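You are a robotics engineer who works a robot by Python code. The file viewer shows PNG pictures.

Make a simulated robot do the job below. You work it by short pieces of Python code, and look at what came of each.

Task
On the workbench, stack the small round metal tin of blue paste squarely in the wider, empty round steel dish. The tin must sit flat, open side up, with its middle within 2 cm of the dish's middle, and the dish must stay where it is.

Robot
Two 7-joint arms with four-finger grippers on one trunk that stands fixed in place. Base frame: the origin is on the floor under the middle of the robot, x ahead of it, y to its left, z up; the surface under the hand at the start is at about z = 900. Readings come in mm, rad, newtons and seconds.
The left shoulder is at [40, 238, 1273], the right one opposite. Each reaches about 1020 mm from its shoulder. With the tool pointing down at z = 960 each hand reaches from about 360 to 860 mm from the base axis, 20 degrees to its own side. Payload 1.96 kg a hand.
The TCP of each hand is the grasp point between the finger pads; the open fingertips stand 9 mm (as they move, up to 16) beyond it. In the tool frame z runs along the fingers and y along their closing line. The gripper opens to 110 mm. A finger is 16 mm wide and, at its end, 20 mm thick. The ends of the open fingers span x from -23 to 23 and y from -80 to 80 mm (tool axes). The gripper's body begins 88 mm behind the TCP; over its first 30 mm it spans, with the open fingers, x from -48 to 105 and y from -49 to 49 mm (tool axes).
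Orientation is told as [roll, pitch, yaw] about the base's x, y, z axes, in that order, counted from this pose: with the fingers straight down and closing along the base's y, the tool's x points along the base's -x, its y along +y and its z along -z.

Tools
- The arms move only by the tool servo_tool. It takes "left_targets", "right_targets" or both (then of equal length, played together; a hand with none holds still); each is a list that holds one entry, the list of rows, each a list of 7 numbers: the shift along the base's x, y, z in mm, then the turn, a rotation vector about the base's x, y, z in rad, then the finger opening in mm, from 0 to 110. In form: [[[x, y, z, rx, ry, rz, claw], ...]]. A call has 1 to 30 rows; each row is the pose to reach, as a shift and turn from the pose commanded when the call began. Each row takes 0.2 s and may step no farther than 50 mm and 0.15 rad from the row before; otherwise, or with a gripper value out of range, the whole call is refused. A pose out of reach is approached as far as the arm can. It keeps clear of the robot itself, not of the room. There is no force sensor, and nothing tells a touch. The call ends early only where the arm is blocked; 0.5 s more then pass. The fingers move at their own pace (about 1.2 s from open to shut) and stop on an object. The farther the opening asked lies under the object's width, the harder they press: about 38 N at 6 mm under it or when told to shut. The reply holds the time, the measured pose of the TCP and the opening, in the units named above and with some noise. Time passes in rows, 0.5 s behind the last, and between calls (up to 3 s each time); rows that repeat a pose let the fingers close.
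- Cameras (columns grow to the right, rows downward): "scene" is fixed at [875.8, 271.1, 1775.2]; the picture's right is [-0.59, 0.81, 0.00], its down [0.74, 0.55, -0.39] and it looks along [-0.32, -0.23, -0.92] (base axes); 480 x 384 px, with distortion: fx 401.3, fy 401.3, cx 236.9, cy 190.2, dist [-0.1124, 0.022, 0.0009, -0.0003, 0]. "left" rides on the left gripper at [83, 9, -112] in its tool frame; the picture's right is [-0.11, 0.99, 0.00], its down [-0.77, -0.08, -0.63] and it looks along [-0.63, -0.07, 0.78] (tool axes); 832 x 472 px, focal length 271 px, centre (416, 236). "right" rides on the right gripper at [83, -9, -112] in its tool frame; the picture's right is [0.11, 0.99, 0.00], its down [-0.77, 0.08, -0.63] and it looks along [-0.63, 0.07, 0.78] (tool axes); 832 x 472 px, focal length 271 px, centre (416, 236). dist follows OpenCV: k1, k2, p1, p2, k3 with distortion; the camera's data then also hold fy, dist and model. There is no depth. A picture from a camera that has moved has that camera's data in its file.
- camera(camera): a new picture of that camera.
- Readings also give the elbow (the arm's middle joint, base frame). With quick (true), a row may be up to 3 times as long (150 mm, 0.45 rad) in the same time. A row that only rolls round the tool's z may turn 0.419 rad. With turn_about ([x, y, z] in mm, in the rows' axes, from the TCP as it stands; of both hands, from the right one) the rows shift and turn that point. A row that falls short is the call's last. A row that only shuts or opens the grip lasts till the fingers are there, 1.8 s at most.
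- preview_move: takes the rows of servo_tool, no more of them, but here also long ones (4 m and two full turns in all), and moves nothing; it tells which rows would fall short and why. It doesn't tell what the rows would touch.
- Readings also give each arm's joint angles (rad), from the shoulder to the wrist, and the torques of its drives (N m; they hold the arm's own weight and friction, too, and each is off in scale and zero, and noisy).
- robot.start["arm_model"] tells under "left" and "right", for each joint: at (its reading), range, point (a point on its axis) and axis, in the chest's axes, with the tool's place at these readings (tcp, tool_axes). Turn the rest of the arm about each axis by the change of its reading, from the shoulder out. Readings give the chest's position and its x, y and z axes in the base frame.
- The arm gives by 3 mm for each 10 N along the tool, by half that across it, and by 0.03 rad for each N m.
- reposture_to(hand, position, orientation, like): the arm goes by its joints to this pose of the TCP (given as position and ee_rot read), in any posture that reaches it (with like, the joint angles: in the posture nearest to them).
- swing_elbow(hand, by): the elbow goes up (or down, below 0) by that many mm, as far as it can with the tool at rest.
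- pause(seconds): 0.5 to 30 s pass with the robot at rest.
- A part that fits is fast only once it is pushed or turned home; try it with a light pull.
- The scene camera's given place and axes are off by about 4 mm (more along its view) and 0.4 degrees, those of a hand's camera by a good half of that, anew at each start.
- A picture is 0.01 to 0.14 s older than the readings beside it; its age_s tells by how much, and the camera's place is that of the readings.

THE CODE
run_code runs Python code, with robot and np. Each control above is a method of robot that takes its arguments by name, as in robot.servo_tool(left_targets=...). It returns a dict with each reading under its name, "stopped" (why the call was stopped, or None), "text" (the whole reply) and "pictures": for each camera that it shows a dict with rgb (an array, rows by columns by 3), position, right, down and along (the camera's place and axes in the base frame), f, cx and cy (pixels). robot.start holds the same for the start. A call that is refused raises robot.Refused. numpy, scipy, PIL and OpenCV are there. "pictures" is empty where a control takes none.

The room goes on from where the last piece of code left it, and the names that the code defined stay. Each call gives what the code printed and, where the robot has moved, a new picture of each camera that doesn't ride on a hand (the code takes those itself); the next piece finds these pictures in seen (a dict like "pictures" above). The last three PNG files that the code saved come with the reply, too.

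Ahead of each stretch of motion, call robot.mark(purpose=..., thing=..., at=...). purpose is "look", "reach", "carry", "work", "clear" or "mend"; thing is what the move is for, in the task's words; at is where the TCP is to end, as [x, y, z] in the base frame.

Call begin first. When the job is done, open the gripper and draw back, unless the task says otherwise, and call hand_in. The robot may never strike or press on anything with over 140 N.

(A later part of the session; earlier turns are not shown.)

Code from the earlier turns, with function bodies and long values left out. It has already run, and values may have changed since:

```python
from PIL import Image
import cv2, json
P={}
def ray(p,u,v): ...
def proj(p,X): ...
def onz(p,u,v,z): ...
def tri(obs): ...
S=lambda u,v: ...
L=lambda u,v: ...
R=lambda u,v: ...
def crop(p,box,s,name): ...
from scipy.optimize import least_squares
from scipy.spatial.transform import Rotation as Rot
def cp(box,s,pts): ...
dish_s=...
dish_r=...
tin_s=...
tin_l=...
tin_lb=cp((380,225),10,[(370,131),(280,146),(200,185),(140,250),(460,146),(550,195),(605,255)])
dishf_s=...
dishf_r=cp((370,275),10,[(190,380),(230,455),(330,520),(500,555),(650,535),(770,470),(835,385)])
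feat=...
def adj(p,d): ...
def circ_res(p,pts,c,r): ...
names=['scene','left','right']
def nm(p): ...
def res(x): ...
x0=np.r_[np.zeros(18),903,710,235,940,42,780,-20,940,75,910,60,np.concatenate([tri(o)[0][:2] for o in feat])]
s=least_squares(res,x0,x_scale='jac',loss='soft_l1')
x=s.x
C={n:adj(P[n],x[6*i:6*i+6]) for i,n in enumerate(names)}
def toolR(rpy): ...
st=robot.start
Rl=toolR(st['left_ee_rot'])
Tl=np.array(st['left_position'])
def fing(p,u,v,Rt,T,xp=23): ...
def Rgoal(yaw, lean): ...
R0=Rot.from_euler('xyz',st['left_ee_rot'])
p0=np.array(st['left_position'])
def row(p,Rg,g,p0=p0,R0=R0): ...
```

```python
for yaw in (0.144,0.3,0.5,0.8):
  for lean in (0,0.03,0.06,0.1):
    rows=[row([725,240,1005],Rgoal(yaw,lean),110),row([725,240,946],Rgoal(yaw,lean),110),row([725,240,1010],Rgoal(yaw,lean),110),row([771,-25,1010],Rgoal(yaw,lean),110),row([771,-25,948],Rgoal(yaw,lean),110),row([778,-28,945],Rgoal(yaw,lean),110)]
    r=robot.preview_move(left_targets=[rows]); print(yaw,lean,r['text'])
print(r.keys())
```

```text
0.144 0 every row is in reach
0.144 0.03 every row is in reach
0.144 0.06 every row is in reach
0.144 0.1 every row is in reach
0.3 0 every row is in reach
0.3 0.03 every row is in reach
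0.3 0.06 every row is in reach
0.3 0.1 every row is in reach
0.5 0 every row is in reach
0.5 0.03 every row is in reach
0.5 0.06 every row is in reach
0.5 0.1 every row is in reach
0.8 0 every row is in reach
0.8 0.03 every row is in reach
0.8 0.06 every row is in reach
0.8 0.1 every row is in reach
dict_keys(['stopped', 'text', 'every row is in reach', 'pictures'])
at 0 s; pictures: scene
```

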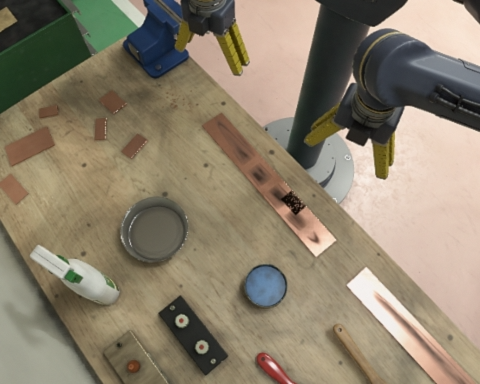

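```python
YAW=0.3
Rg=Rgoal(YAW,0)
for q in ([785,-30,942],[795,-35,942]):
    print(robot.preview_move(left_targets=[[row([725,240,946],Rg,110),row([771,-25,1010],Rg,110),row(q,Rg,110)]])['text'])
cmd={'p':p0.copy(),'R':R0,'g':110.}
def bez(pts,t):
    pts=[np.array(p,float) for p in pts]
    while len(pts)>1: pts=[(1-t)*a+t*b for a,b in zip(pts,pts[1:])]
    return pts[0]
def path_rows(ctrl,Rg,n,g=None):
    ctrl=[cmd['p']]+[np.array(c,float) for c in ctrl]
    tt=np.linspace(0,1,400); pp=np.array([bez(ctrl,t) for t in tt]); sl=np.r_[0,np.cumsum(np.linalg.norm(np.diff(pp,axis=0),axis=1))]
    rv=(Rg*cmd['R'].inv()).as_rotvec(); rows=[]
    for i in range(1,n+1):
        u=i/n; e=u*u*(3-2*u)
        p=bez(ctrl,np.interp(e*sl[-1],sl,tt))
        rows.append([float(v) for v in np.r_[p-cmd['p'],rv*e,cmd['g'] if g is None else g]])
    return rows
def play(rows):
    r=robot.servo_tool(left_targets=[rows])
    l=np.array(rows[-1]); cmd['p']=cmd['p']+l[:3]; cmd['R']=Rot.from_rotvec(l[3:6])*cmd['R']; cmd['g']=l[6]
    print(r['stopped'],{k:r[k] for k in r if k.startswith('left') or k=='time'}); print('cmd',cmd['p'])
    return r
def shot(c,name,s=2):
    r=robot.camera(camera=c); p=r['pictures'][c]; p['tcp']=np.array(r['left_position']); p['rot']=np.array(r['left_ee_rot']); p['open']=r['left_opening']
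    im=Image.fromarray(p['rgb']); im.resize((im.width*s,im.height*s),Image.BICUBIC).save(name); return p
robot.mark(purpose='reach',thing='small round metal tin of blue paste',at=[725,240,985])
rows=path_rows([[620,237,1125],[725,240,1070],[725,240,985]],Rg,12)
r=play(rows)
H1=shot('left','h1.png')
print(H1['tcp'],H1['rot'],H1['position'])
```

```text
left hand would fall short: row 3 (row 3: the arm is stretched; short by 31.0 mm and 0.0 rad; no clear posture reaches the last pose from here; it does with the tool turned by [0.157, -0.506, 0.0] rad about the base axes)
left hand would fall short: row 3 (row 3: the arm is stretched; short by 46.0 mm and 0.0 rad; no clear posture reaches the last pose from here; it does with the tool turned by [0.157, -0.506, 0.0] rad about the base axes)
None {'time': 2.8, 'left_position': [725.6, 238.6, 986.7], 'left_ee_rot': [0.001, 0.001, 0.298], 'left_opening': 109.9, 'left_joint angles': [1.546, 0.515, -1.695, 1.201, -2.072, 1.73, -2.69], 'left_joint torques': [35.12, -1.54, 13.88, -0.22, -0.16, -0.06, 0.43], 'left_elbow': [442.5, 428.2, 1257.7], "left joints allow a turn about the tool's z of": [0.349, -5.934]}
cmd [725. 240. 985.]
Traceback (most recent call last):
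  File "code7", line 31, in <module>
    H1=shot('left','h1.png')
  File "code7", line 26, in shot
    r=robot.camera(camera=c); p=r['pictures'][c]; p['tcp']=np.array(r['left_position']); p['rot']=np.array(r['left_ee_rot']); p['open']=r['left_opening']
                                                                    ~^^^^^^^^^^^^^^^^^
KeyError: 'left_position'
at 3 s; pictures: scene
```

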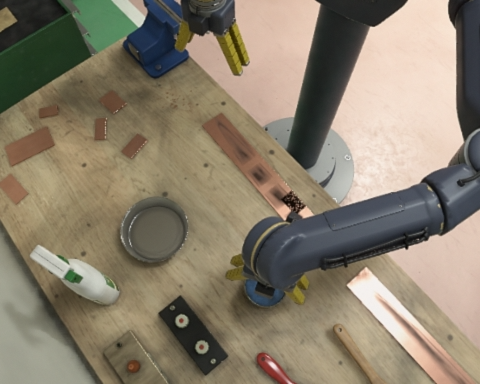

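```python
def shot(c,name,s=2):
    r=robot.camera(camera=c); p=r['pictures'][c]
    im=Image.fromarray(p['rgb']); im.resize((im.width*s,im.height*s),Image.BICUBIC).save(name); return p
r1=r
H1=shot('left','h1.png')
print({k:v for k,v in H1.items() if k!='rgb'})
def rowc(p,Rg,g): return row(p,Rg,g,cmd['p'],cmd['R'])
for lean in (0,0.02,0.04):
  for q in ([771,-25,946],[778,-28,945],[782,-30,944],[788,-32,944]):
    Rq=Rgoal(YAW,lean)
    print(lean,q,robot.preview_move(left_targets=[[rowc([725,240,946],Rq,110),rowc([725,240,1000],Rq,110),rowc([771,-25,1010],Rq,110),rowc(q,Rq,110)]])['text'][:110])
```

```text
{'position': array([ 642.4,  223. , 1100.2]), 'right': array([-0.1883,  0.9821,  0.0019]), 'down': array([0.7622, 0.1449, 0.6309]), 'along': array([ 0.6194,  0.1204, -0.7758]), 'f': 271.0, 'cx': 416.0, 'cy': 236.0, 'age_s': 0.096}
0 [771, -25, 946] every row is in reach
0 [778, -28, 945] every row is in reach
0 [782, -30, 944] left hand would fall short: row 4 (row 4: the arm is stretched; short by 19.0 mm and 0.0 rad; no clear posture
0 [788, -32, 944] left hand would fall short: row 4 (row 4: the arm is stretched; short by 33.0 mm and 0.0 rad; no clear posture
0.02 [771, -25, 946] every row is in reach
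0.02 [778, -28, 945] every row is in reach
0.02 [782, -30, 944] left hand would fall short: row 4 (row 4: the arm is stretched; short by 7.0 mm and 0.0 rad; no clear posture 
0.02 [788, -32, 944] left hand would fall short: row 4 (row 4: the arm is stretched; short by 22.0 mm and 0.0 rad; no clear posture
0.04 [771, -25, 946] every row is in reach
0.04 [778, -28, 945] every row is in reach
0.04 [782, -30, 944] every row is in reach
0.04 [788, -32, 944] left hand would fall short: row 4 (row 4: the arm is stretched; short by 12.0 mm and 0.0 rad; no clear posture
at 3 s; pictures: scene, h1.png
```

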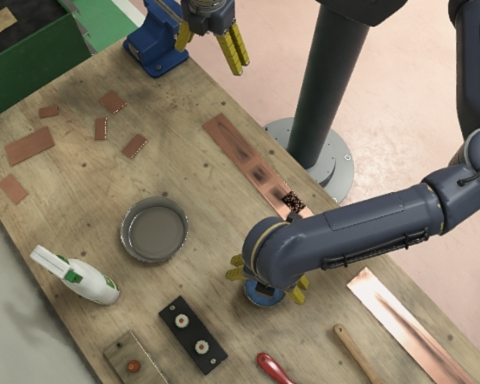

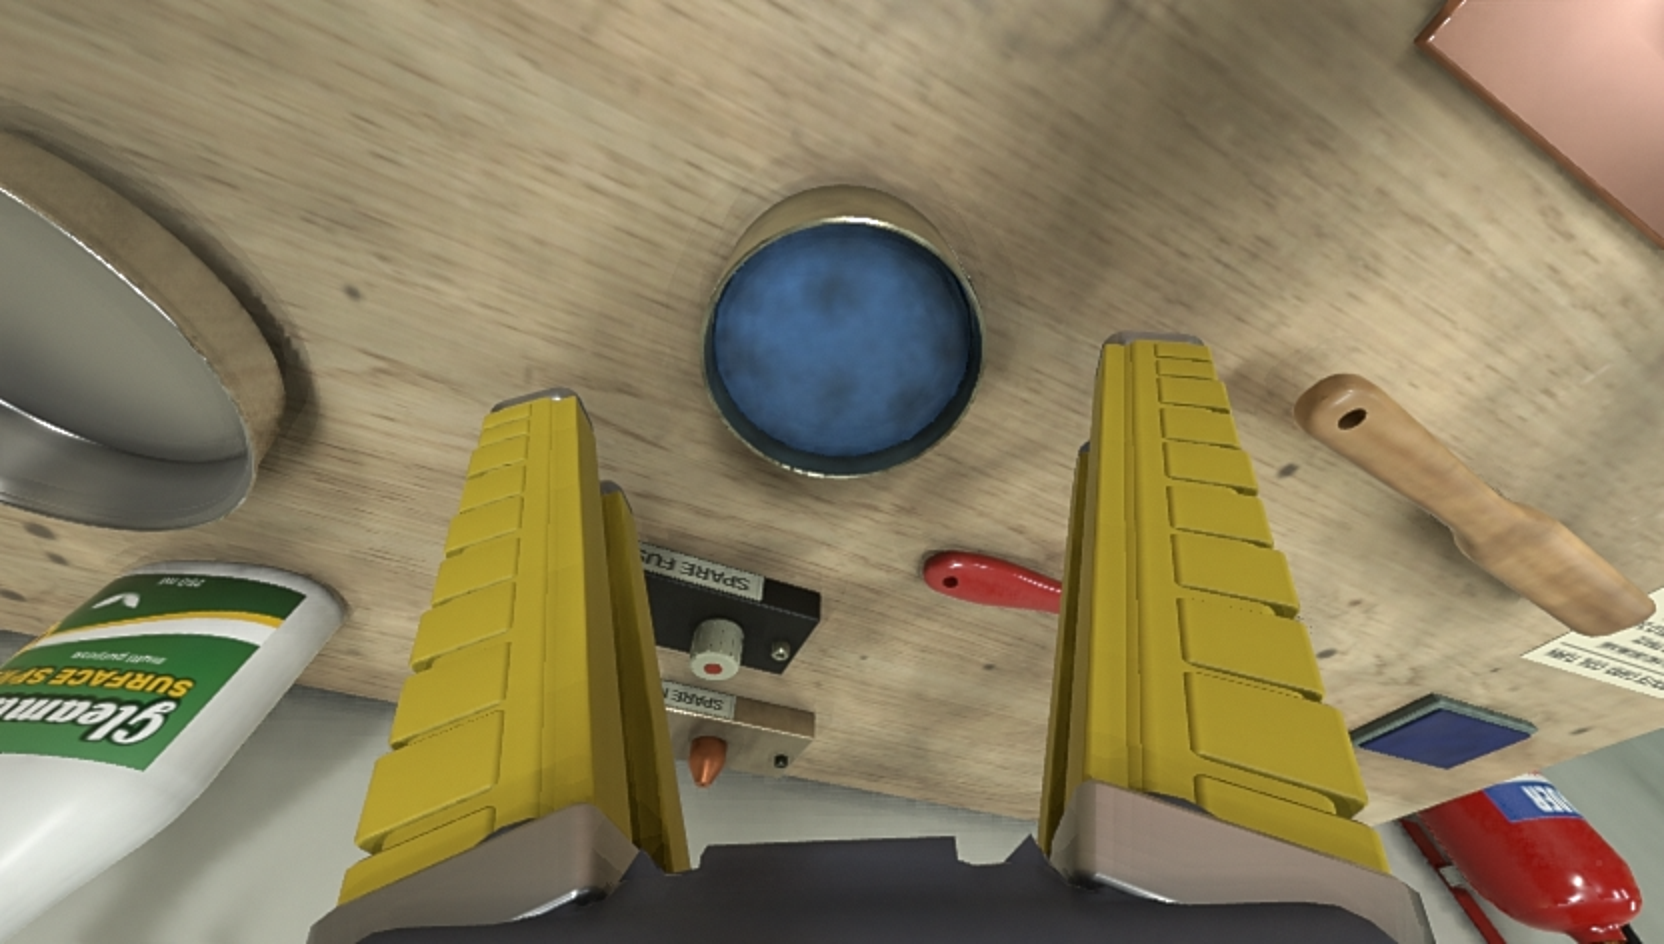

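```python
crop(H1,(340,82,505,250),7,'a.png')
crop(H1,(0,50,170,290),6,'b.png')
```

```text
at 3 s; pictures: a.png, b.png
```

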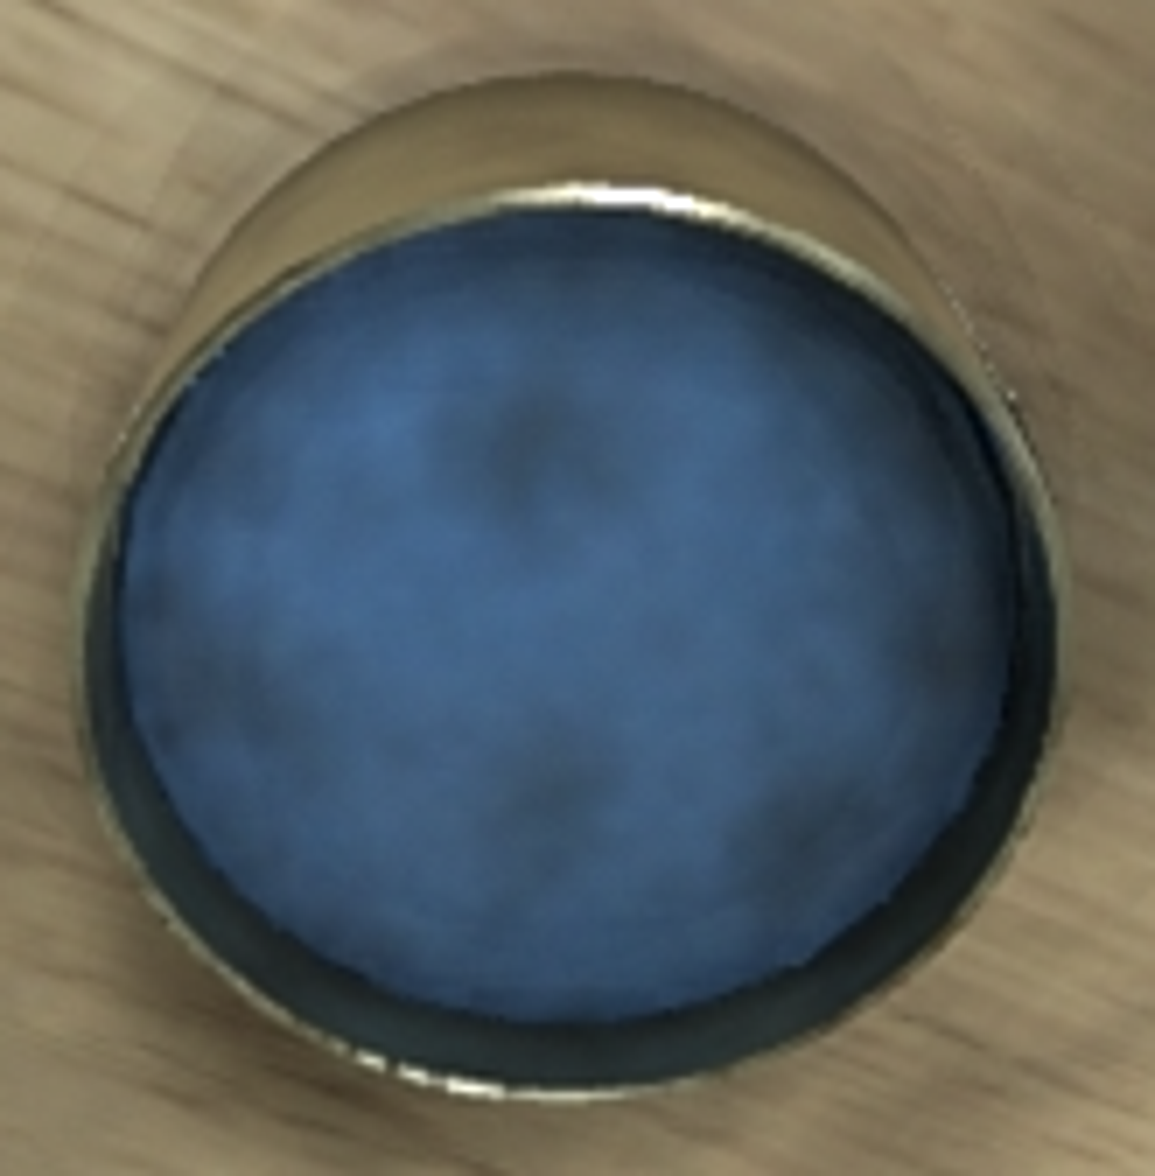

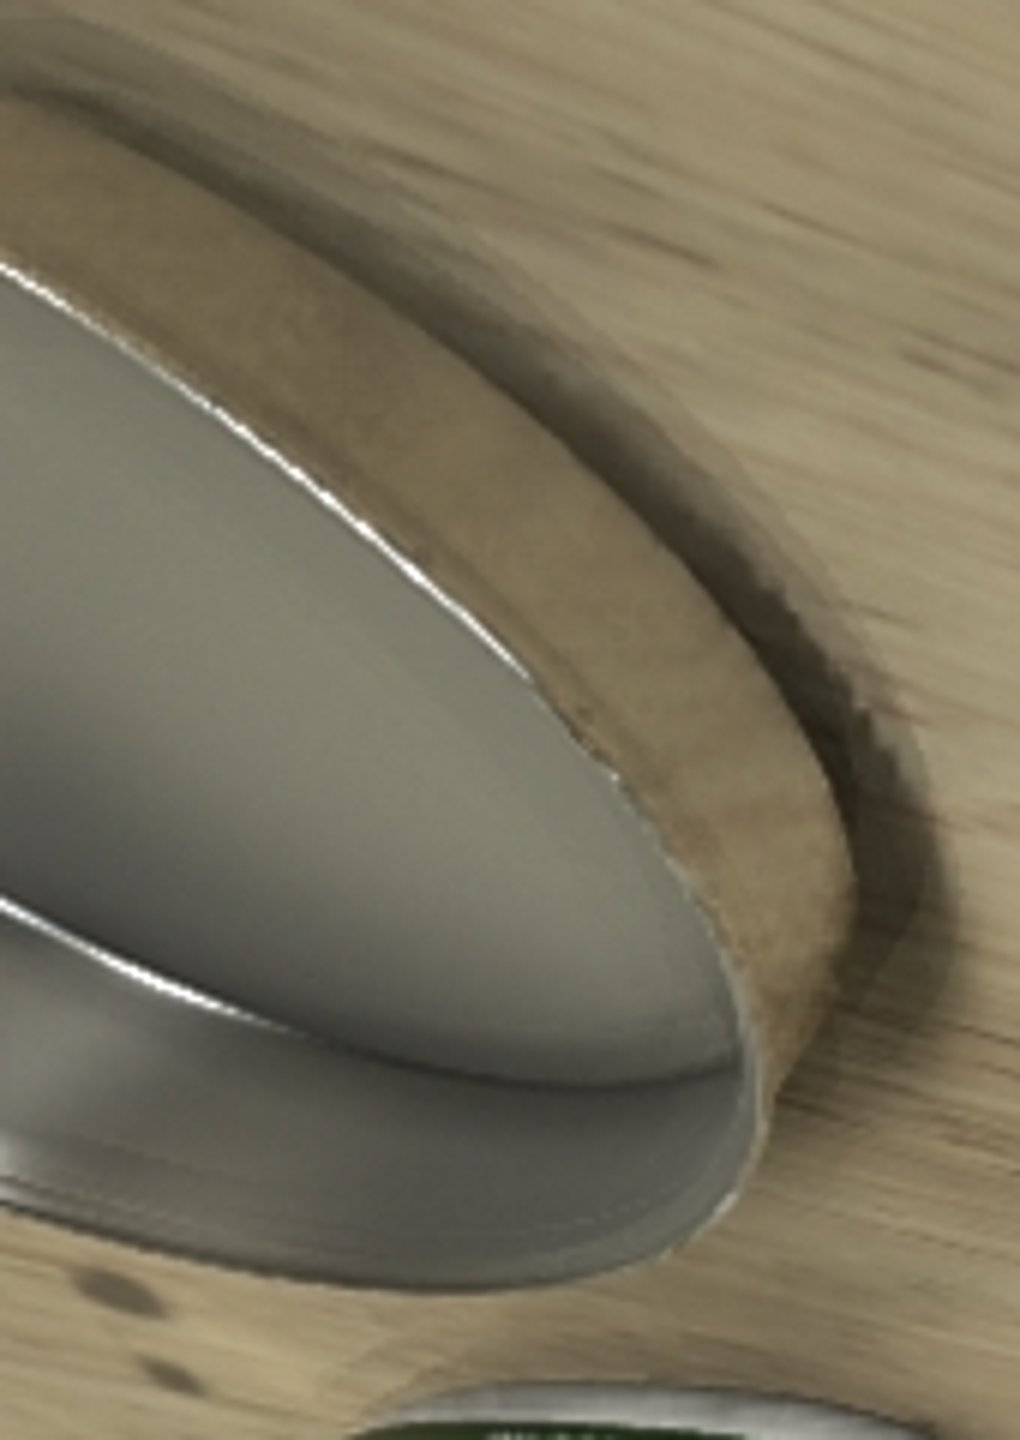

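```python
tin_h=cp((340,82),7,[(600,182),(480,195),(350,245),(230,325),(130,440),(85,540),(72,650),(90,770),(150,900),(250,1000),(380,1072),(540,1103),(700,1085),(850,1020),(970,910),(1050,770),(1072,630),(1050,500),(985,385),(880,275),(750,207)])
tin_hb=cp((340,82),7,[(570,70),(470,82),(370,125),(280,192),(215,265),(680,85),(780,135),(860,200),(915,265)])
dish_h=cp((0,50),6,[(5,262),(150,365),(300,472),(420,572),(530,675),(620,778),(710,900),(755,1020),(765,1120),(738,1200),(670,1255),(560,1283),(420,1294),(250,1275),(100,1240),(5,1207)])
dishf_h=cp((0,50),6,[(5,903),(130,972),(250,1018),(400,1063),(560,1088),(680,1080),(735,1058)])
dishb_h=cp((0,50),6,[(20,97),(120,140),(250,215),(400,322),(560,440),(680,560),(780,690),(840,800),(856,900)])
Hh=lambda u,v:('h1',(u+.5)/2-.5,(v+.5)/2-.5)
def N(t): return (nm(t[0]),t[1],t[2])
featN=[[N(t) for t in o] for o in feat]
featN+=[[N(S(585,748)),N(R(968,556)) if 0 else ('right',370+96.8,275+55.6),Hh(352,292)],[N(S(1021,1088)),Hh(1288,470)]]
feat3=[[N(S(1018,989)),N(L(1046,541)),N(R(1283,668)),Hh(1352,418)],[N(S(604,1041)),N(L(798,666)),Hh(714,668)],[N(S(790,1078)),N(L(910,614)),Hh(950,581)],[N(S(544,961)),N(L(735,656)),N(R(966,729))],[N(S(1042,856)),N(L(1025,417)),N(R(1316,577)),Hh(1420,42)]]
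Rr=toolR(st['right_ee_rot'])
views={'scene':(P['scene'],None),'right':(P['right'],Rr),'left':(P['left'],Rl),'h1':(H1,toolR(r1['left_ee_rot']))}
circles=[('scene',tin_s,'tin',.6),('left',tin_l,'tin',.6),('left',tin_lb,'tinb',.6),('h1',tin_h,'tin',.6),('h1',tin_hb,'tinb',.6),('scene',dish_s,'dish',.6),('right',dish_r,'dish',.6),('h1',dish_h,'dish',.8),('scene',dishf_s,'floor',1),('right',dishf_r,'floor',1),('h1',dishf_h,'floor',1),('h1',dishb_h,'base',1.5)]
def solve(extra={},extra_res=None):
    par={'scene':np.zeros(6),'right':np.zeros(6),'mount':np.zeros(6),'zt':np.array([903.]),'tin':np.array([725,240,942,44.]),'tinb':np.array([43.]),'dish':np.array([771,-25,943.6,74.3]),'floor':np.array([916,62.]),'base':np.array([904,64.])}
    for n in views:
        if n not in('scene','right'): par['j'+n]=np.zeros(6)
    for j,o in enumerate(featN): par[f'f{j}']=tri([(views[n][0],u,v) for n,u,v in o])[0][:2]
    for j,o in enumerate(feat3): par[f'g{j}']=tri([(views[n][0],u,v) for n,u,v in o])[0]
    par.update(extra)
    keys=list(par); idx=np.cumsum([0]+[len(par[k]) for k in keys])
    un=lambda x:{k:x[idx[i]:idx[i+1]] for i,k in enumerate(keys)}
    def cams(q):
        C={'scene':adj(P['scene'],q['scene']),'right':adj(P['right'],q['right'])}
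        for n,(p,Rt) in views.items():
            if n not in C: C[n]=adj(p,np.r_[Rt@q['mount'][:3],Rt@q['mount'][3:]]+q['j'+n])
        return C
    def f(x):
        q=un(x);C=cams(q);zt=q['zt'][0]
        r=[q['scene']/[4,4,6,.007,.007,.007],q['right']/[2.5,2.5,2.5,.005,.005,.005],q['mount']/[2.5,2.5,2.5,.005,.005,.005]]
        for n in views:
            if 'j'+n in q: r.append(q['j'+n]/[.6,.6,.6,.002,.002,.002])
        for j,o in enumerate(featN):
            for n,u,v in o: r.append((proj(C[n],np.r_[q[f'f{j}'],zt])[0]-[u,v])/.6)
        for j,o in enumerate(feat3):
            for n,u,v in o: r.append((proj(C[n],q[f'g{j}'])[0]-[u,v])/.7)
        G={'tin':q['tin'],'tinb':np.r_[q['tin'][:2],zt,q['tinb']],'dish':q['dish'],'floor':np.r_[q['dish'][:2],q['floor']],'base':np.r_[q['dish'][:2],q['base']]}
        for n,pts,k,sg in circles: r.append(circ_res(C[n],pts,G[k][:3],G[k][3])/sg)
        if extra_res: r+=extra_res(q,C)
        return np.concatenate(r)
    s=least_squares(f,np.concatenate([par[k] for k in keys]),x_scale='jac',loss='soft_l1',max_nfev=60)
    q=un(s.x); sd=un(np.sqrt(np.diag(np.linalg.inv(s.jac.T@s.jac))))
    for k in keys:
        if k[0] not in 'fg' or k=='floor': print(k,q[k],'+-',sd[k])
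    print('rms',np.sqrt(np.mean(s.fun**2)),'max',np.abs(s.fun).max())
    return q,cams(q),s
q,C,s=solve()
print(np.round(s.fun,1))
def enh(p,box,sc,name,lo,hi):
    a=p['rgb'][box[1]:box[3],box[0]:box[2]].astype(float).mean(2); a=np.clip((a-lo)/(hi-lo),0,1)*255
    im=Image.fromarray(a.astype(np.uint8)); im.resize((im.width*sc,im.height*sc),Image.BICUBIC).save(name)
enh(P['scene'],(110,185,200,275),10,'a.png',70,115); enh(P['right'],(370,275,475,360),10,'b.png',100,160)
```

```text
scene [-1.8244 -0.293   6.5443  0.0093 -0.0018  0.0042] +- [3.3816 3.1132 3.76   0.0035 0.004  0.0032]
right [-1.962   2.1716  1.2608  0.0008 -0.0003  0.0022] +- [2.5546 2.7898 2.4927 0.0019 0.0029 0.0029]
mount [-1.8927 -1.9804  2.8848 -0.002  -0.0008 -0.0022] +- [2.2989 2.3212 2.6738 0.0022 0.0026 0.0031]
zt [904.6737] +- [2.9807]
tin [724.5158 240.8301 944.6778  44.2887] +- [2.4045 2.3902 2.9593 0.2706]
tinb [43.8761] +- [0.3987]
dish [771.1396 -24.1255 945.7569  74.2819] +- [2.5998 2.6649 2.9044 0.3664]
floor [917.6293  62.0843] +- [3.0182 0.5896]
base [916.1533  63.9295] +- [3.8052 2.3162]
jleft [ 0.2014  0.098   0.1685  0.0005 -0.0009  0.0008] +- [0.6196 0.5681 0.5749 0.0017 0.0019 0.0017]
jh1 [-0.065  -0.194  -0.3042 -0.0003  0.0008 -0.0004] +- [0.5804 0.594  0.6274 0.0017 0.0019 0.0017]
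rms 2.5728447100929785 max 41.00288181721339
[ -0.5  -0.1   1.1   1.3  -0.3   0.6  -0.8   0.9   0.5   0.2  -0.1   0.4  -0.8  -0.8   1.2  -0.4  -0.2  -0.4   0.3   0.2   0.3   0.2  -0.5   0.4
  -0.1  -0.3  -0.5  -0.1   0.4  -0.2  -0.2  -0.2  -0.3   0.5   0.6  -0.1  -0.    0.3   0.3  -0.1  -0.4  -0.3   0.4   0.2   0.    0.1  -0.3  -0.1
   0.5   0.3  -0.2   0.2  -0.   -0.1  -0.1  -0.2   0.2  -0.2  -0.3   0.3  -0.4   0.1   0.2  -0.   -0.1  -0.2   0.3  -0.2   0.3  -0.1  -0.4   0.2
  -0.2   0.3  -0.   -0.3   0.4   0.3  -0.1  -0.1  -0.2  -0.6  -0.4  -0.3   0.4  -0.1  -0.2   0.5   2.9 -41.   -0.4   0.4   0.2  -0.1  -0.    0.1
   0.7   0.5  -0.6  -0.2   5.7   5.   -0.4  -0.3   0.5   0.3   0.1   0.1  -0.3  -0.1  -0.3  -0.1  -0.1  -0.6   0.2   0.3   0.1   0.3  -0.4  -0.1
   0.2   0.   -1.3   1.    0.4  -0.2  -1.4   0.4   0.2  -0.2  -0.3  -0.5  -0.7  -0.1   0.1   0.8   1.    0.6  -1.   -0.6   0.1  -0.2   0.6   0.1
   0.    0.1  -0.3  -1.2  -0.6   0.3   0.2  -0.7  -0.8  -0.7  -0.5  -0.6   0.1   0.5   0.3   0.2   0.4  -0.1  -1.   -0.4   1.6   0.6  -1.4  -1.7
  -0.6   0.1  -0.3  -0.4   0.7   0.5   1.1   1.    0.6   0.1  -0.8  -0.3  -0.2   0.1  -0.6   1.1   2.    1.7   1.5   0.1  -0.7  -0.2   1.5  -0.5
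  -1.4  -1.1   1.   -0.6  -0.5  -0.9  -0.1  -0.3   0.4   0.5   0.8   0.2  -0.4   0.1   0.4   1.1   0.3  -0.    0.2  -0.1  -0.3  -0.4   0.1   0.4
   0.5   0.1  -0.5  -1.   -0.    0.5  -0.   -0.5   0.4  -1.1  -0.4  -0.3   0.1  -0.    1.   -0.3  -0.2   0.6   0.3  -0.9   0.1   0.4   0.4  -0.5
   0.4   0.6   0.2   0.4   0.2   0.5   0.3  -0.3  -0.5  -0.9  -0.3   0.5   0.3   0.    0.    0.1   0.3   0.3  -0.3   0.1  -0.8   0.3  -0.1  -0.1
   0.1   0.1  -0.5  -0.    0.4   0.   -0.8   0.1   0.    0.1   0.4  -0.3]
at 3 s; pictures: a.png, b.png
```

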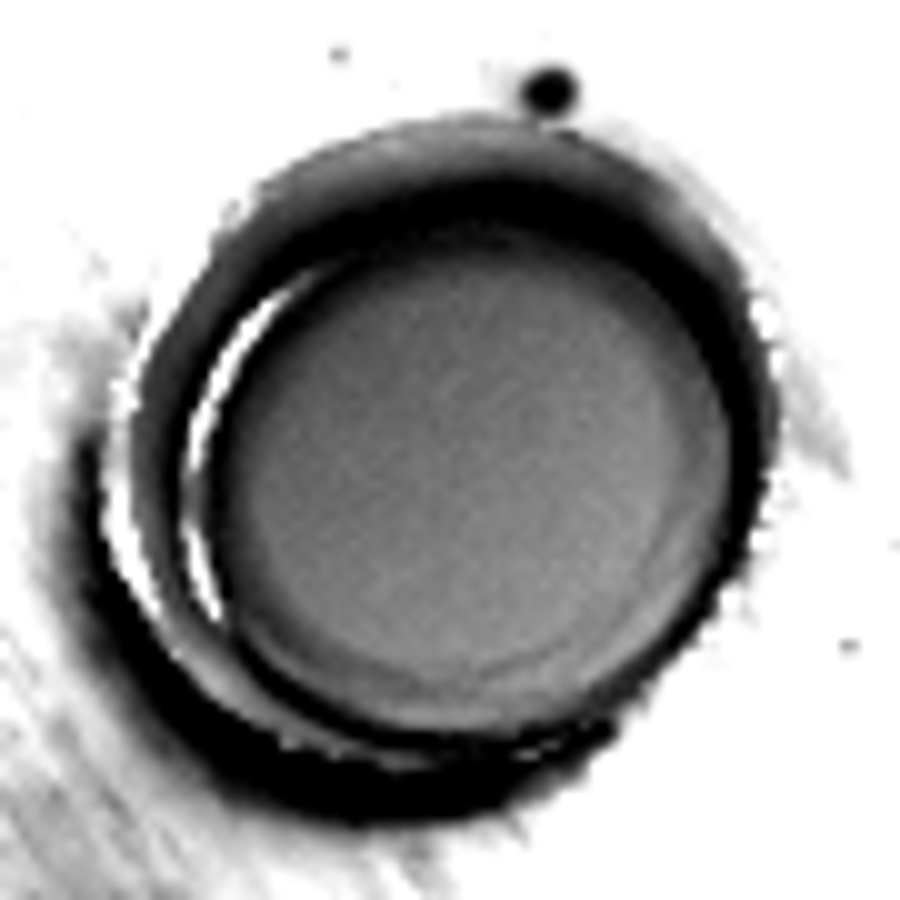

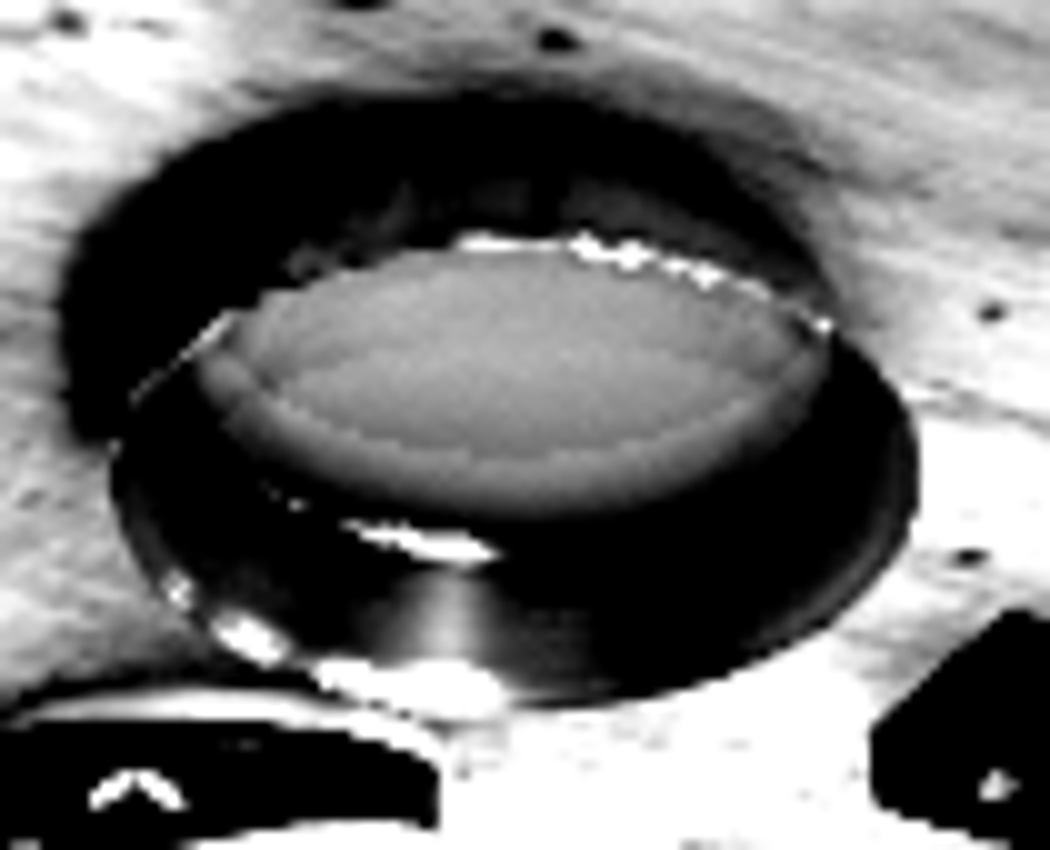

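```python
featN=featN[:-1]; feat3[0]=feat3[0]
flat_s=cp((110,185),10,[(692,440),(660,560),(570,650),(450,685),(340,665)])
flat_r=cp((370,275),10,[(225,355),(265,390),(350,437),(500,460),(650,440),(760,385),(800,340)])
ex=lambda q,C:[circ_res(C['scene'],flat_s,np.r_[q['dish'][:2],q['xflat'][0]],q['xflat'][1])/.8,circ_res(C['right'],flat_r,np.r_[q['dish'][:2],q['xflat'][0]],q['xflat'][1])/.6]
feat3b=feat3; feat3=[o for i,o in enumerate(feat3b) if i!=2]
q,C,s=solve({'xflat':np.array([908,50.])},ex)
print(np.round(s.fun,1)[-12:], np.where(np.abs(s.fun)>2.5))
# finger features: symmetric pairs in both hand cameras
for nme,cam,Rt,T,pts in [('L nominal',P['left'],Rl,Tl,[(575,396),(1104,346),(497,408),(1209,346)]),('L adj',C['left'],Rl,Tl,[(575,396),(1104,346),(497,408),(1209,346)]),
   ('R nominal',P['right'],Rr,np.array(st['right_position']),[(579,352),(1085,402),(480,351),(1165,415)]),('R adj',C['right'],Rr,np.array(st['right_position']),[(579,352),(1085,402),(480,351),(1165,415)])]:
    print(nme,[np.round(fing(cam,(u+.5)/2-.5,(v+.5)/2-.5,Rt,T),1) for u,v in pts])
def tips(p,name):
    a=Image.fromarray(p['rgb']); W=Image.new('RGB',(1600,800))
    W.paste(a.crop((230,160,330,260)).resize((800,800),Image.BICUBIC),(0,0)); W.paste(a.crop((510,160,610,260)).resize((800,800),Image.BICUBIC),(800,0)); W.save(name)
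tips(P['left'],'a.png'); tips(P['right'],'b.png')
```

```text
scene [-1.8268 -0.1335  6.8083  0.0092 -0.002   0.0043] +- [3.4134 3.1154 3.7271 0.0035 0.004  0.0032]
right [-2.005   2.0413  1.1518  0.0011 -0.001   0.0021] +- [2.5908 2.7414 2.4175 0.002  0.0029 0.0029]
mount [-1.9839 -2.0171  2.6652 -0.0019 -0.0008 -0.002 ] +- [2.3381 2.3079 2.597  0.0023 0.0027 0.0031]
zt [904.8622] +- [2.9055]
tin [724.6115 240.7605 944.9056  44.2878] +- [2.4403 2.3795 2.8949 0.279 ]
tinb [43.8776] +- [0.4072]
dish [771.1284 -24.3119 945.9981  74.3202] +- [2.6332 2.633  2.8258 0.3684]
floor [917.8542  62.1195] +- [2.9431 0.5856]
base [916.3759  63.9474] +- [3.7397 2.3084]
jleft [ 0.2004  0.0875  0.1558  0.0006 -0.001   0.001 ] +- [0.6204 0.5663 0.573  0.0017 0.0019 0.0018]
jh1 [-0.063  -0.1826 -0.2829 -0.0004  0.0009 -0.0006] +- [0.581  0.5903 0.6209 0.0018 0.002  0.0018]
xflat [907.9543  50.3482] +- [3.5412 1.1624]
rms 2.632113212433885 max 41.099896810039525
[-0.2 -2.2 -2.9 -2.2 -0.1  5.4  1.9 -0.9 -2.7 -1.6  2.   5.2] (array([ 88,  89,  96,  97, 268, 271, 274, 277]),)
L nominal [array([ 23. , -62.1,   0.4]), array([23. , 62.3, -0.2]), array([ 23. , -80.8,  -1.8]), array([23. , 82.7, -4.7])]
L adj [array([ 23. , -60.7,  -1.9]), array([23. , 58.7, -2. ]), array([ 23. , -78.5,  -4. ]), array([23. , 78.4, -6.3])]
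R nominal [array([ 23. , -56.7,  -6.4]), array([23. , 55.5, -7.1]), array([ 23. , -75.4,  -9.9]), array([23. , 73.3, -9.5])]
R adj [array([ 23. , -55.4,  -4.8]), array([23. , 59.9, -5.2]), array([ 23. , -74.5,  -8.5]), array([23. , 78.4, -7.7])]
at 3 s; pictures: a.png, b.png
```

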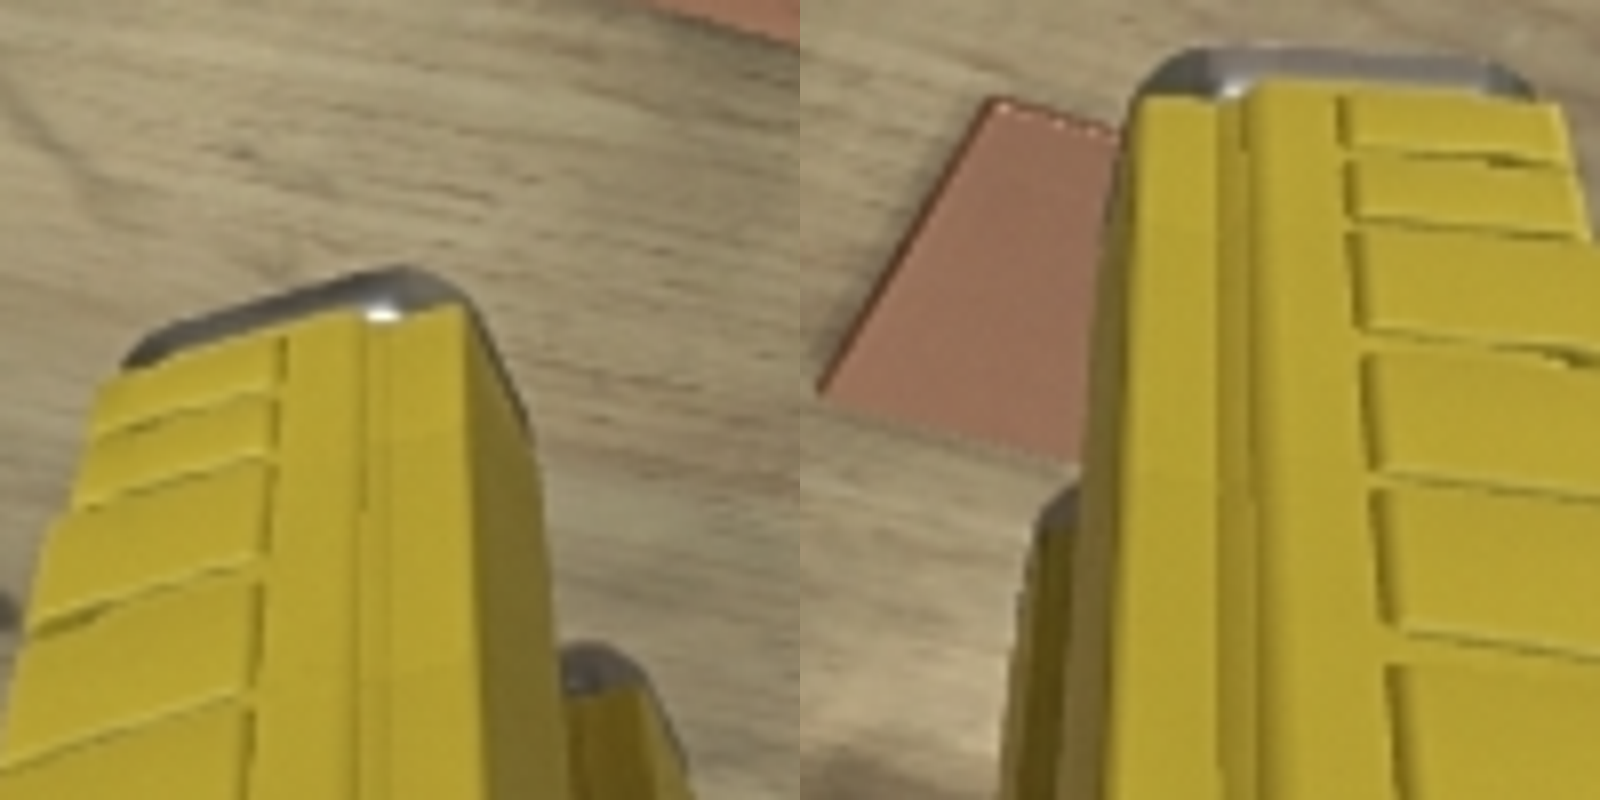

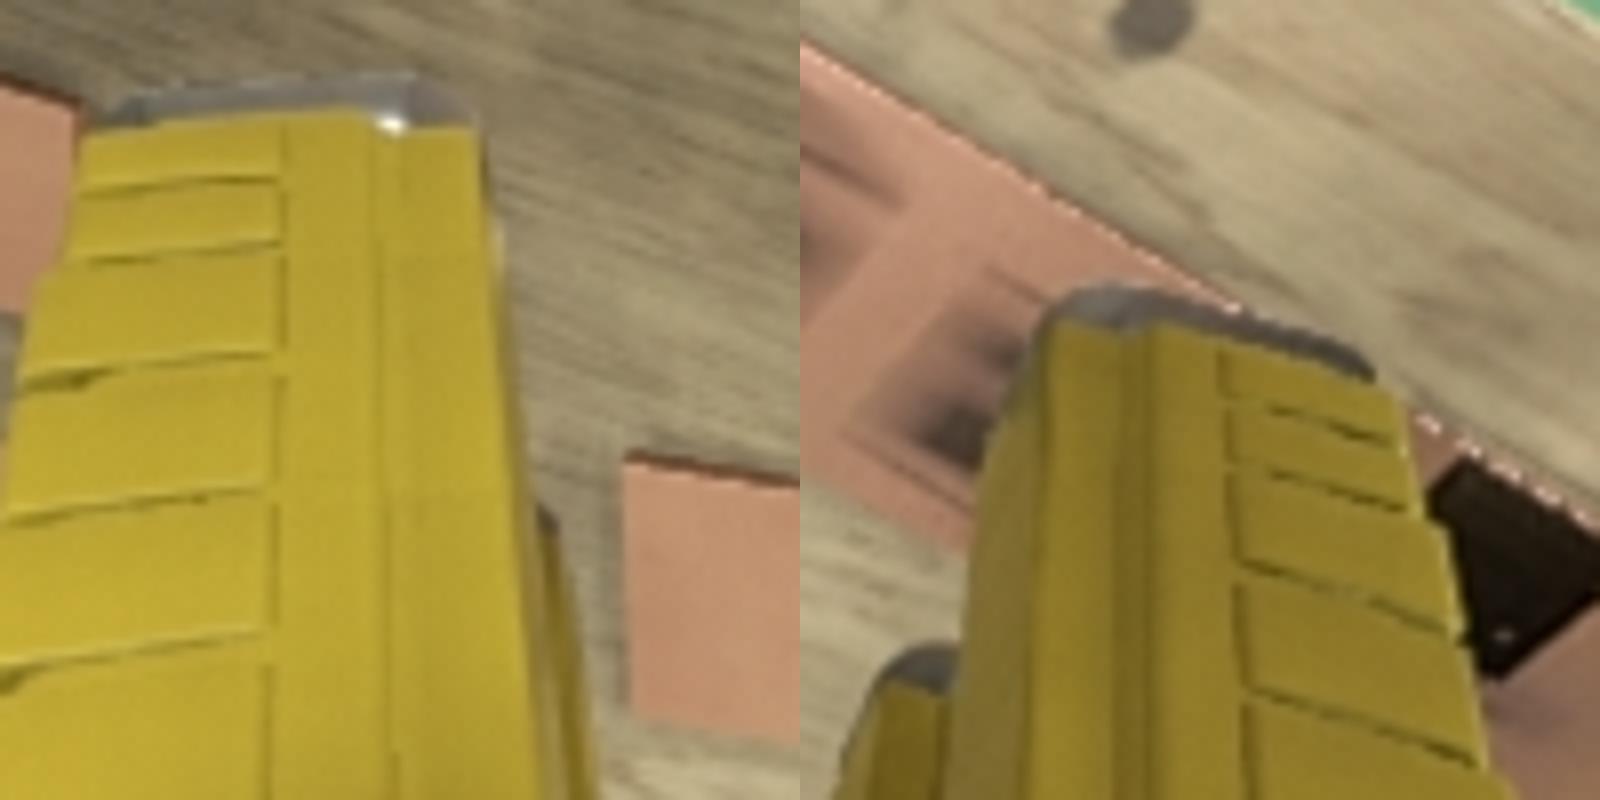

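```python
featN[-1]=[featN[-1][0],featN[-1][2]]
feat3[0]=[o for o in feat3[0] if o[0]!='right']
def fp(pts): return [cp((230,160),8,[p])[0] if p[0]<800 else cp((510,160),8,[(p[0]-800,p[1])])[0] for p in pts]
FL=[fp([(460,307),(277,393),(272,457),(265,563),(250,690),(103,380)]),fp([(1140,98),(1345,150),(1352,220),(1362,332),(1372,470),(1562,105)])]
FR=[fp([(474,128),(282,178),(280,243),(275,355),(272,490),(80,135)]),fp([(1052,322),(1228,400),(1233,463),(1243,565),(1248,690),(1398,392)])]
b4=lambda p:cp((230,150),4,[p])[0]
FL[0]+=[b4((485,1093)),b4((358,1098))];FL[1]+=[b4((988,1073)),b4((1142,1070))]
FR[0]+=[b4((540,1003)),b4((415,995))];FR[1]+=[b4((985,1017)),b4((1118,1027))]
Tr=np.array(st['right_position'])
extra={}
for j in range(8):
    X=fing(P['left'],*FL[1][j],Rl,Tl,23 if j<6 else 50); extra[f'ff{j}']=X
def ex(q,C):
    r=[]
    cl=adj(P['left'],np.r_[Rl@q['mount'][:3],Rl@q['mount'][3:]])
    for j in range(8):
        X=q[f'ff{j}']
        for sgn,k in((-1,0),(1,1)):
            Y=X*[1,sgn,1]
            r.append((proj(cl,Tl+Rl@Y)[0]-FL[k][j])/.8); r.append((proj(C['right'],Tr+Rr@Y)[0]-FR[k][j])/.8)
        if 1<=j<=4: r.append([(X[0]-23)/1.])
    r.append([(q['ff5'][1]-79.5)/1.5])
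    return r
dishb_r=cp((370,275),10,[(205,300),(270,228),(400,165),(520,140),(650,160),(760,222),(828,305)])
circles.append(('right',dishb_r,'base',1.2))
q,C,s=solve(extra,ex)
for j in range(8): print(q[f'ff{j}'])
print(np.round(s.fun,1)[-95:])
def draw(cam,box,sc,circs,name):
    im=np.array(Image.fromarray(cam['rgb']).crop(box).resize(((box[2]-box[0])*sc,(box[3]-box[1])*sc),Image.BICUBIC))
    t=np.linspace(0,2*np.pi,90)
    for c,r,col in circs:
        for u,v in proj(cam,np.stack([c[0]+r*np.cos(t),c[1]+r*np.sin(t),c[2]+0*t],1)):
            cv2.circle(im,(int((u-box[0]+.5)*sc),int((v-box[1]+.5)*sc)),2,col,-1)
    Image.fromarray(im).save(name)
d=q['dish'];cs=[(d[:3],d[3],(255,0,0)),([d[0],d[1],q['floor'][0]],q['floor'][1],(0,255,0)),([d[0],d[1],q['zt'][0]],56,(0,0,255))]
draw(C['h1'],(0,50,170,290),6,cs,'a.png');draw(C['right'],(370,275,475,360),10,cs,'b.png')
```

```text
scene [-1.5922  1.1064 10.603   0.0077 -0.0055  0.0031] +- [3.2426 2.8364 3.4675 0.0031 0.0038 0.002 ]
right [-2.7826 -0.0228  1.271  -0.0003  0.0011 -0.0003] +- [0.9523 0.2805 2.6188 0.0011 0.0019 0.0012]
mount [-3.4504 -0.5674  3.6268 -0.0005  0.0008  0.0006] +- [0.936  0.244  2.6229 0.0013 0.0024 0.0015]
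zt [901.36] +- [2.8494]
tin [726.5589 241.0535 942.0174  44.6115] +- [0.0107 0.8728 2.8834 0.2356]
tinb [44.1811] +- [0.3767]
dish [773.3373 -26.6196 942.9159  74.894 ] +- [0.678  0.673  2.8611 0.2834]
floor [914.6531  62.5108] +- [2.9557 0.5673]
base [911.2124  62.6689] +- [3.3319 1.5788]
jleft [-0.19    0.0358  0.382   0.0002 -0.0004  0.0007] +- [0.5414 0.5533 0.6312 0.0015 0.0017 0.0015]
jh1 [ 0.4029 -1.4027 -0.9153 -0.0001  0.0008 -0.0004] +- [0.6306 0.9343 0.8347 0.0017 0.0019 0.0017]
rms 0.5819098162151358 max 2.5041067860924926
[22.0952 59.8246 -0.4923]
[23.1104 66.2593 -9.801 ]
[ 23.0632  63.6556 -16.307 ]
[ 22.96    59.8553 -25.8378]
[ 23.0839  55.593  -36.1431]
[22.0915 79.2527 -5.2935]
[ 21.4853  11.9591 -91.5355]
[ 21.5064  18.718  -91.5923]
[ 0.2 -0.4  0.  -0.6  0.4 -0.1 -0.1  0.   0.  -0.6  0.6  0.7  0.1 -0.9 -0.1 -0.2 -0.1  0.5  0.2 -0.5 -0.9 -0.6  0.4  0.1 -0.7 -0.4  0.2 -0.  -0.1
 -0.1 -0.1  0.3  0.3 -0.2  0.1 -0.4 -0.   0.   0.2  0.1 -0.1  0.2  0.1 -0.1 -0.3 -0.1  0.3  0.1 -0.  -0.2  0.1  0.1 -0.6 -0.2  0.1 -0.2  0.2  0.3
 -0.7  0.1 -0.  -0.1  0.3  0.2 -0.7  0.3  0.4 -0.3 -0.2  0.1 -0.1  0.4 -0.5 -0.3 -0.4 -0.2 -0.2  0.2  2.  -0.3  1.3 -0.6  1.1  0.1  2.5  0.9 -0.8
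  0.1 -0.8  0.5 -0.9 -0.3 -0.7 -0.3 -0.2]
at 3 s; pictures: a.png, b.png
```

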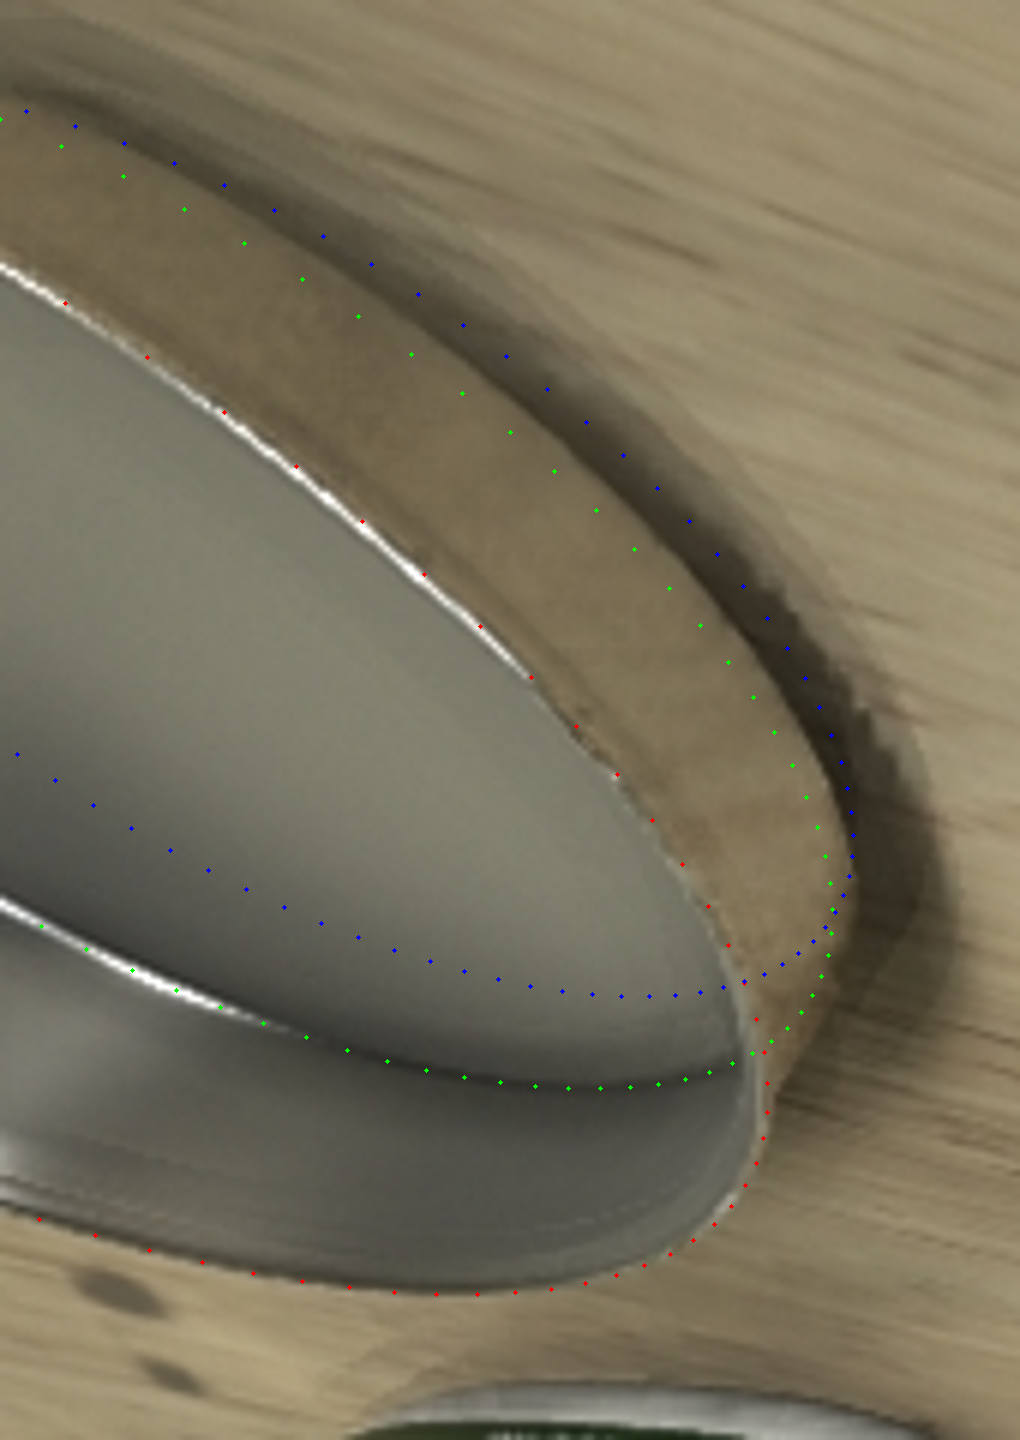

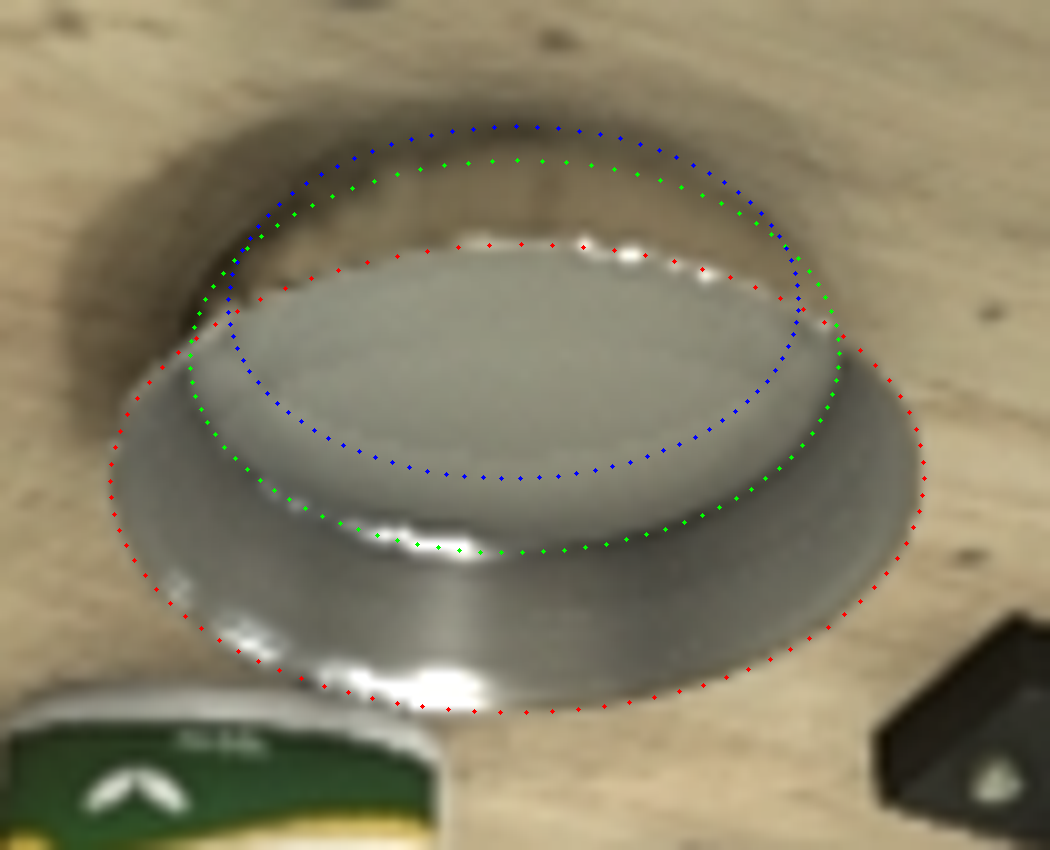

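```python
def circ_res(p,pts,c,r):
    out=[]
    X=np.array([onz(p,u,v,c[2]) for u,v in pts]); a=np.arctan2(X[:,1]-c[1],X[:,0]-c[0])
    f=lambda a:proj(p,np.stack([c[0]+r*np.cos(a),c[1]+r*np.sin(a),c[2]+0*a],1))
    A=f(a);E=f(a+1e-3)-f(a-1e-3);E/=np.linalg.norm(E,axis=1)[:,None];W=pts-A
    return E[:,0]*W[:,1]-E[:,1]*W[:,0]
FL[0].append(fp([(405,264)])[0]);FL[1].append(fp([(1195,47)])[0]);FR[0].append(fp([(410,72)])[0]);FR[1].append(fp([(1100,285)])[0])
extra['ff8']=np.array([21,65,6.])
ex0=ex
def ex(q,C):
    r=ex0(q,C); cl=adj(P['left'],np.r_[Rl@q['mount'][:3],Rl@q['mount'][3:]]); X=q['ff8']
    for sgn,k in((-1,0),(1,1)):
        Y=X*[1,sgn,1]; r.append((proj(cl,Tl+Rl@Y)[0]-FL[k][8])/1.); r.append((proj(C['right'],Tr+Rr@Y)[0]-FR[k][8])/1.)
    r.append([(X[0]-22)/1.5]); return r
q,C,s=solve(extra,ex)
for j in range(9): print(q[f'ff{j}'])
print('TCP by camera reading',H1['position']-views['h1'][1]@[83,9,-112], 'start',P['left']['position']-Rl@[83,9,-112],Tl)
```

```text
scene [-1.5501  1.099  10.6923  0.0079 -0.0054  0.0032] +- [3.3748 2.837  3.5111 0.0032 0.0039 0.002 ]
right [-2.7719 -0.0224  1.2946 -0.0003  0.0011 -0.0002] +- [1.6777 0.4797 2.627  0.0011 0.002  0.0012]
mount [-3.4581 -0.5932  3.5989 -0.0007  0.0008  0.0004] +- [1.6472 0.295  2.6317 0.0013 0.0024 0.0014]
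zt [901.3582] +- [2.8555]
tin [726.5557 241.1498 942.0269  44.6164] +- [1.7592 0.9149 2.8899 0.2402]
tinb [44.1839] +- [0.3761]
dish [773.3804 -26.5199 942.9102  74.8944] +- [1.7773 0.7251 2.8706 0.2834]
floor [914.6332  62.5185] +- [2.9645 0.5683]
base [911.2101  62.6744] +- [3.3395 1.5789]
jleft [-0.2236  0.0425  0.4062  0.0001 -0.0003  0.0007] +- [0.5504 0.5579 0.643  0.0015 0.0017 0.0015]
jh1 [ 0.3827 -1.3299 -0.9178 -0.0001  0.0008 -0.0004] +- [0.6593 0.9213 0.8374 0.0017 0.0019 0.0017]
rms 0.5770693857469336 max 2.4660355238049902
[22.0877 59.8195 -0.528 ]
[23.1087 66.2482 -9.8443]
[ 23.0622  63.6443 -16.3501]
[ 22.9628  59.8405 -25.885 ]
[ 23.0883  55.5777 -36.1887]
[22.0755 79.2587 -5.3116]
[ 21.5309  11.9464 -91.5807]
[ 21.5733  18.6944 -91.6441]
[21.9913 65.3375  5.312 ]
TCP by camera reading [724.2443 238.8404 988.1081] start [ 473.4216  230.3878 1145.0171] [ 474.4  232.1 1143.9]
at 3 s; pictures: none, as the robot has not moved
```

```python
Rg=Rgoal(YAW,0.04)
robot.mark(purpose='reach',thing='small round metal tin of blue paste',at=[726.5,241.8,940])
rows=path_rows([[726.5,241.8,965],[726.5,241.8,940]],Rg,5)
for i,g in enumerate([110,108,105,102,100]): rows[i][6]=g
rows+=[rows[-1][:6]+[76.]]
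rows+=[rows[-1]]
r2=play(rows)
H2=shot('left','h2.png')
print(H2['position'])
```

```text
None {'time': 6.0, 'left_position': [726.5, 240.9, 939.0], 'left_ee_rot': [0.0, -0.041, 0.297], 'left_opening': 83.4, 'left_joint angles': [1.477, 0.522, -1.691, 1.215, -2.112, 1.627, -2.625], 'left_joint torques': [37.42, -1.83, 14.68, 0.23, -0.27, -0.07, 0.3], 'left_elbow': [438.8, 431.9, 1232.0], "left joints allow a turn about the tool's z of": [0.349, -5.934]}
cmd [726.5 241.8 940. ]
[ 639.1  223.6 1048.2]
at 6 s; pictures: scene, h2.png
```

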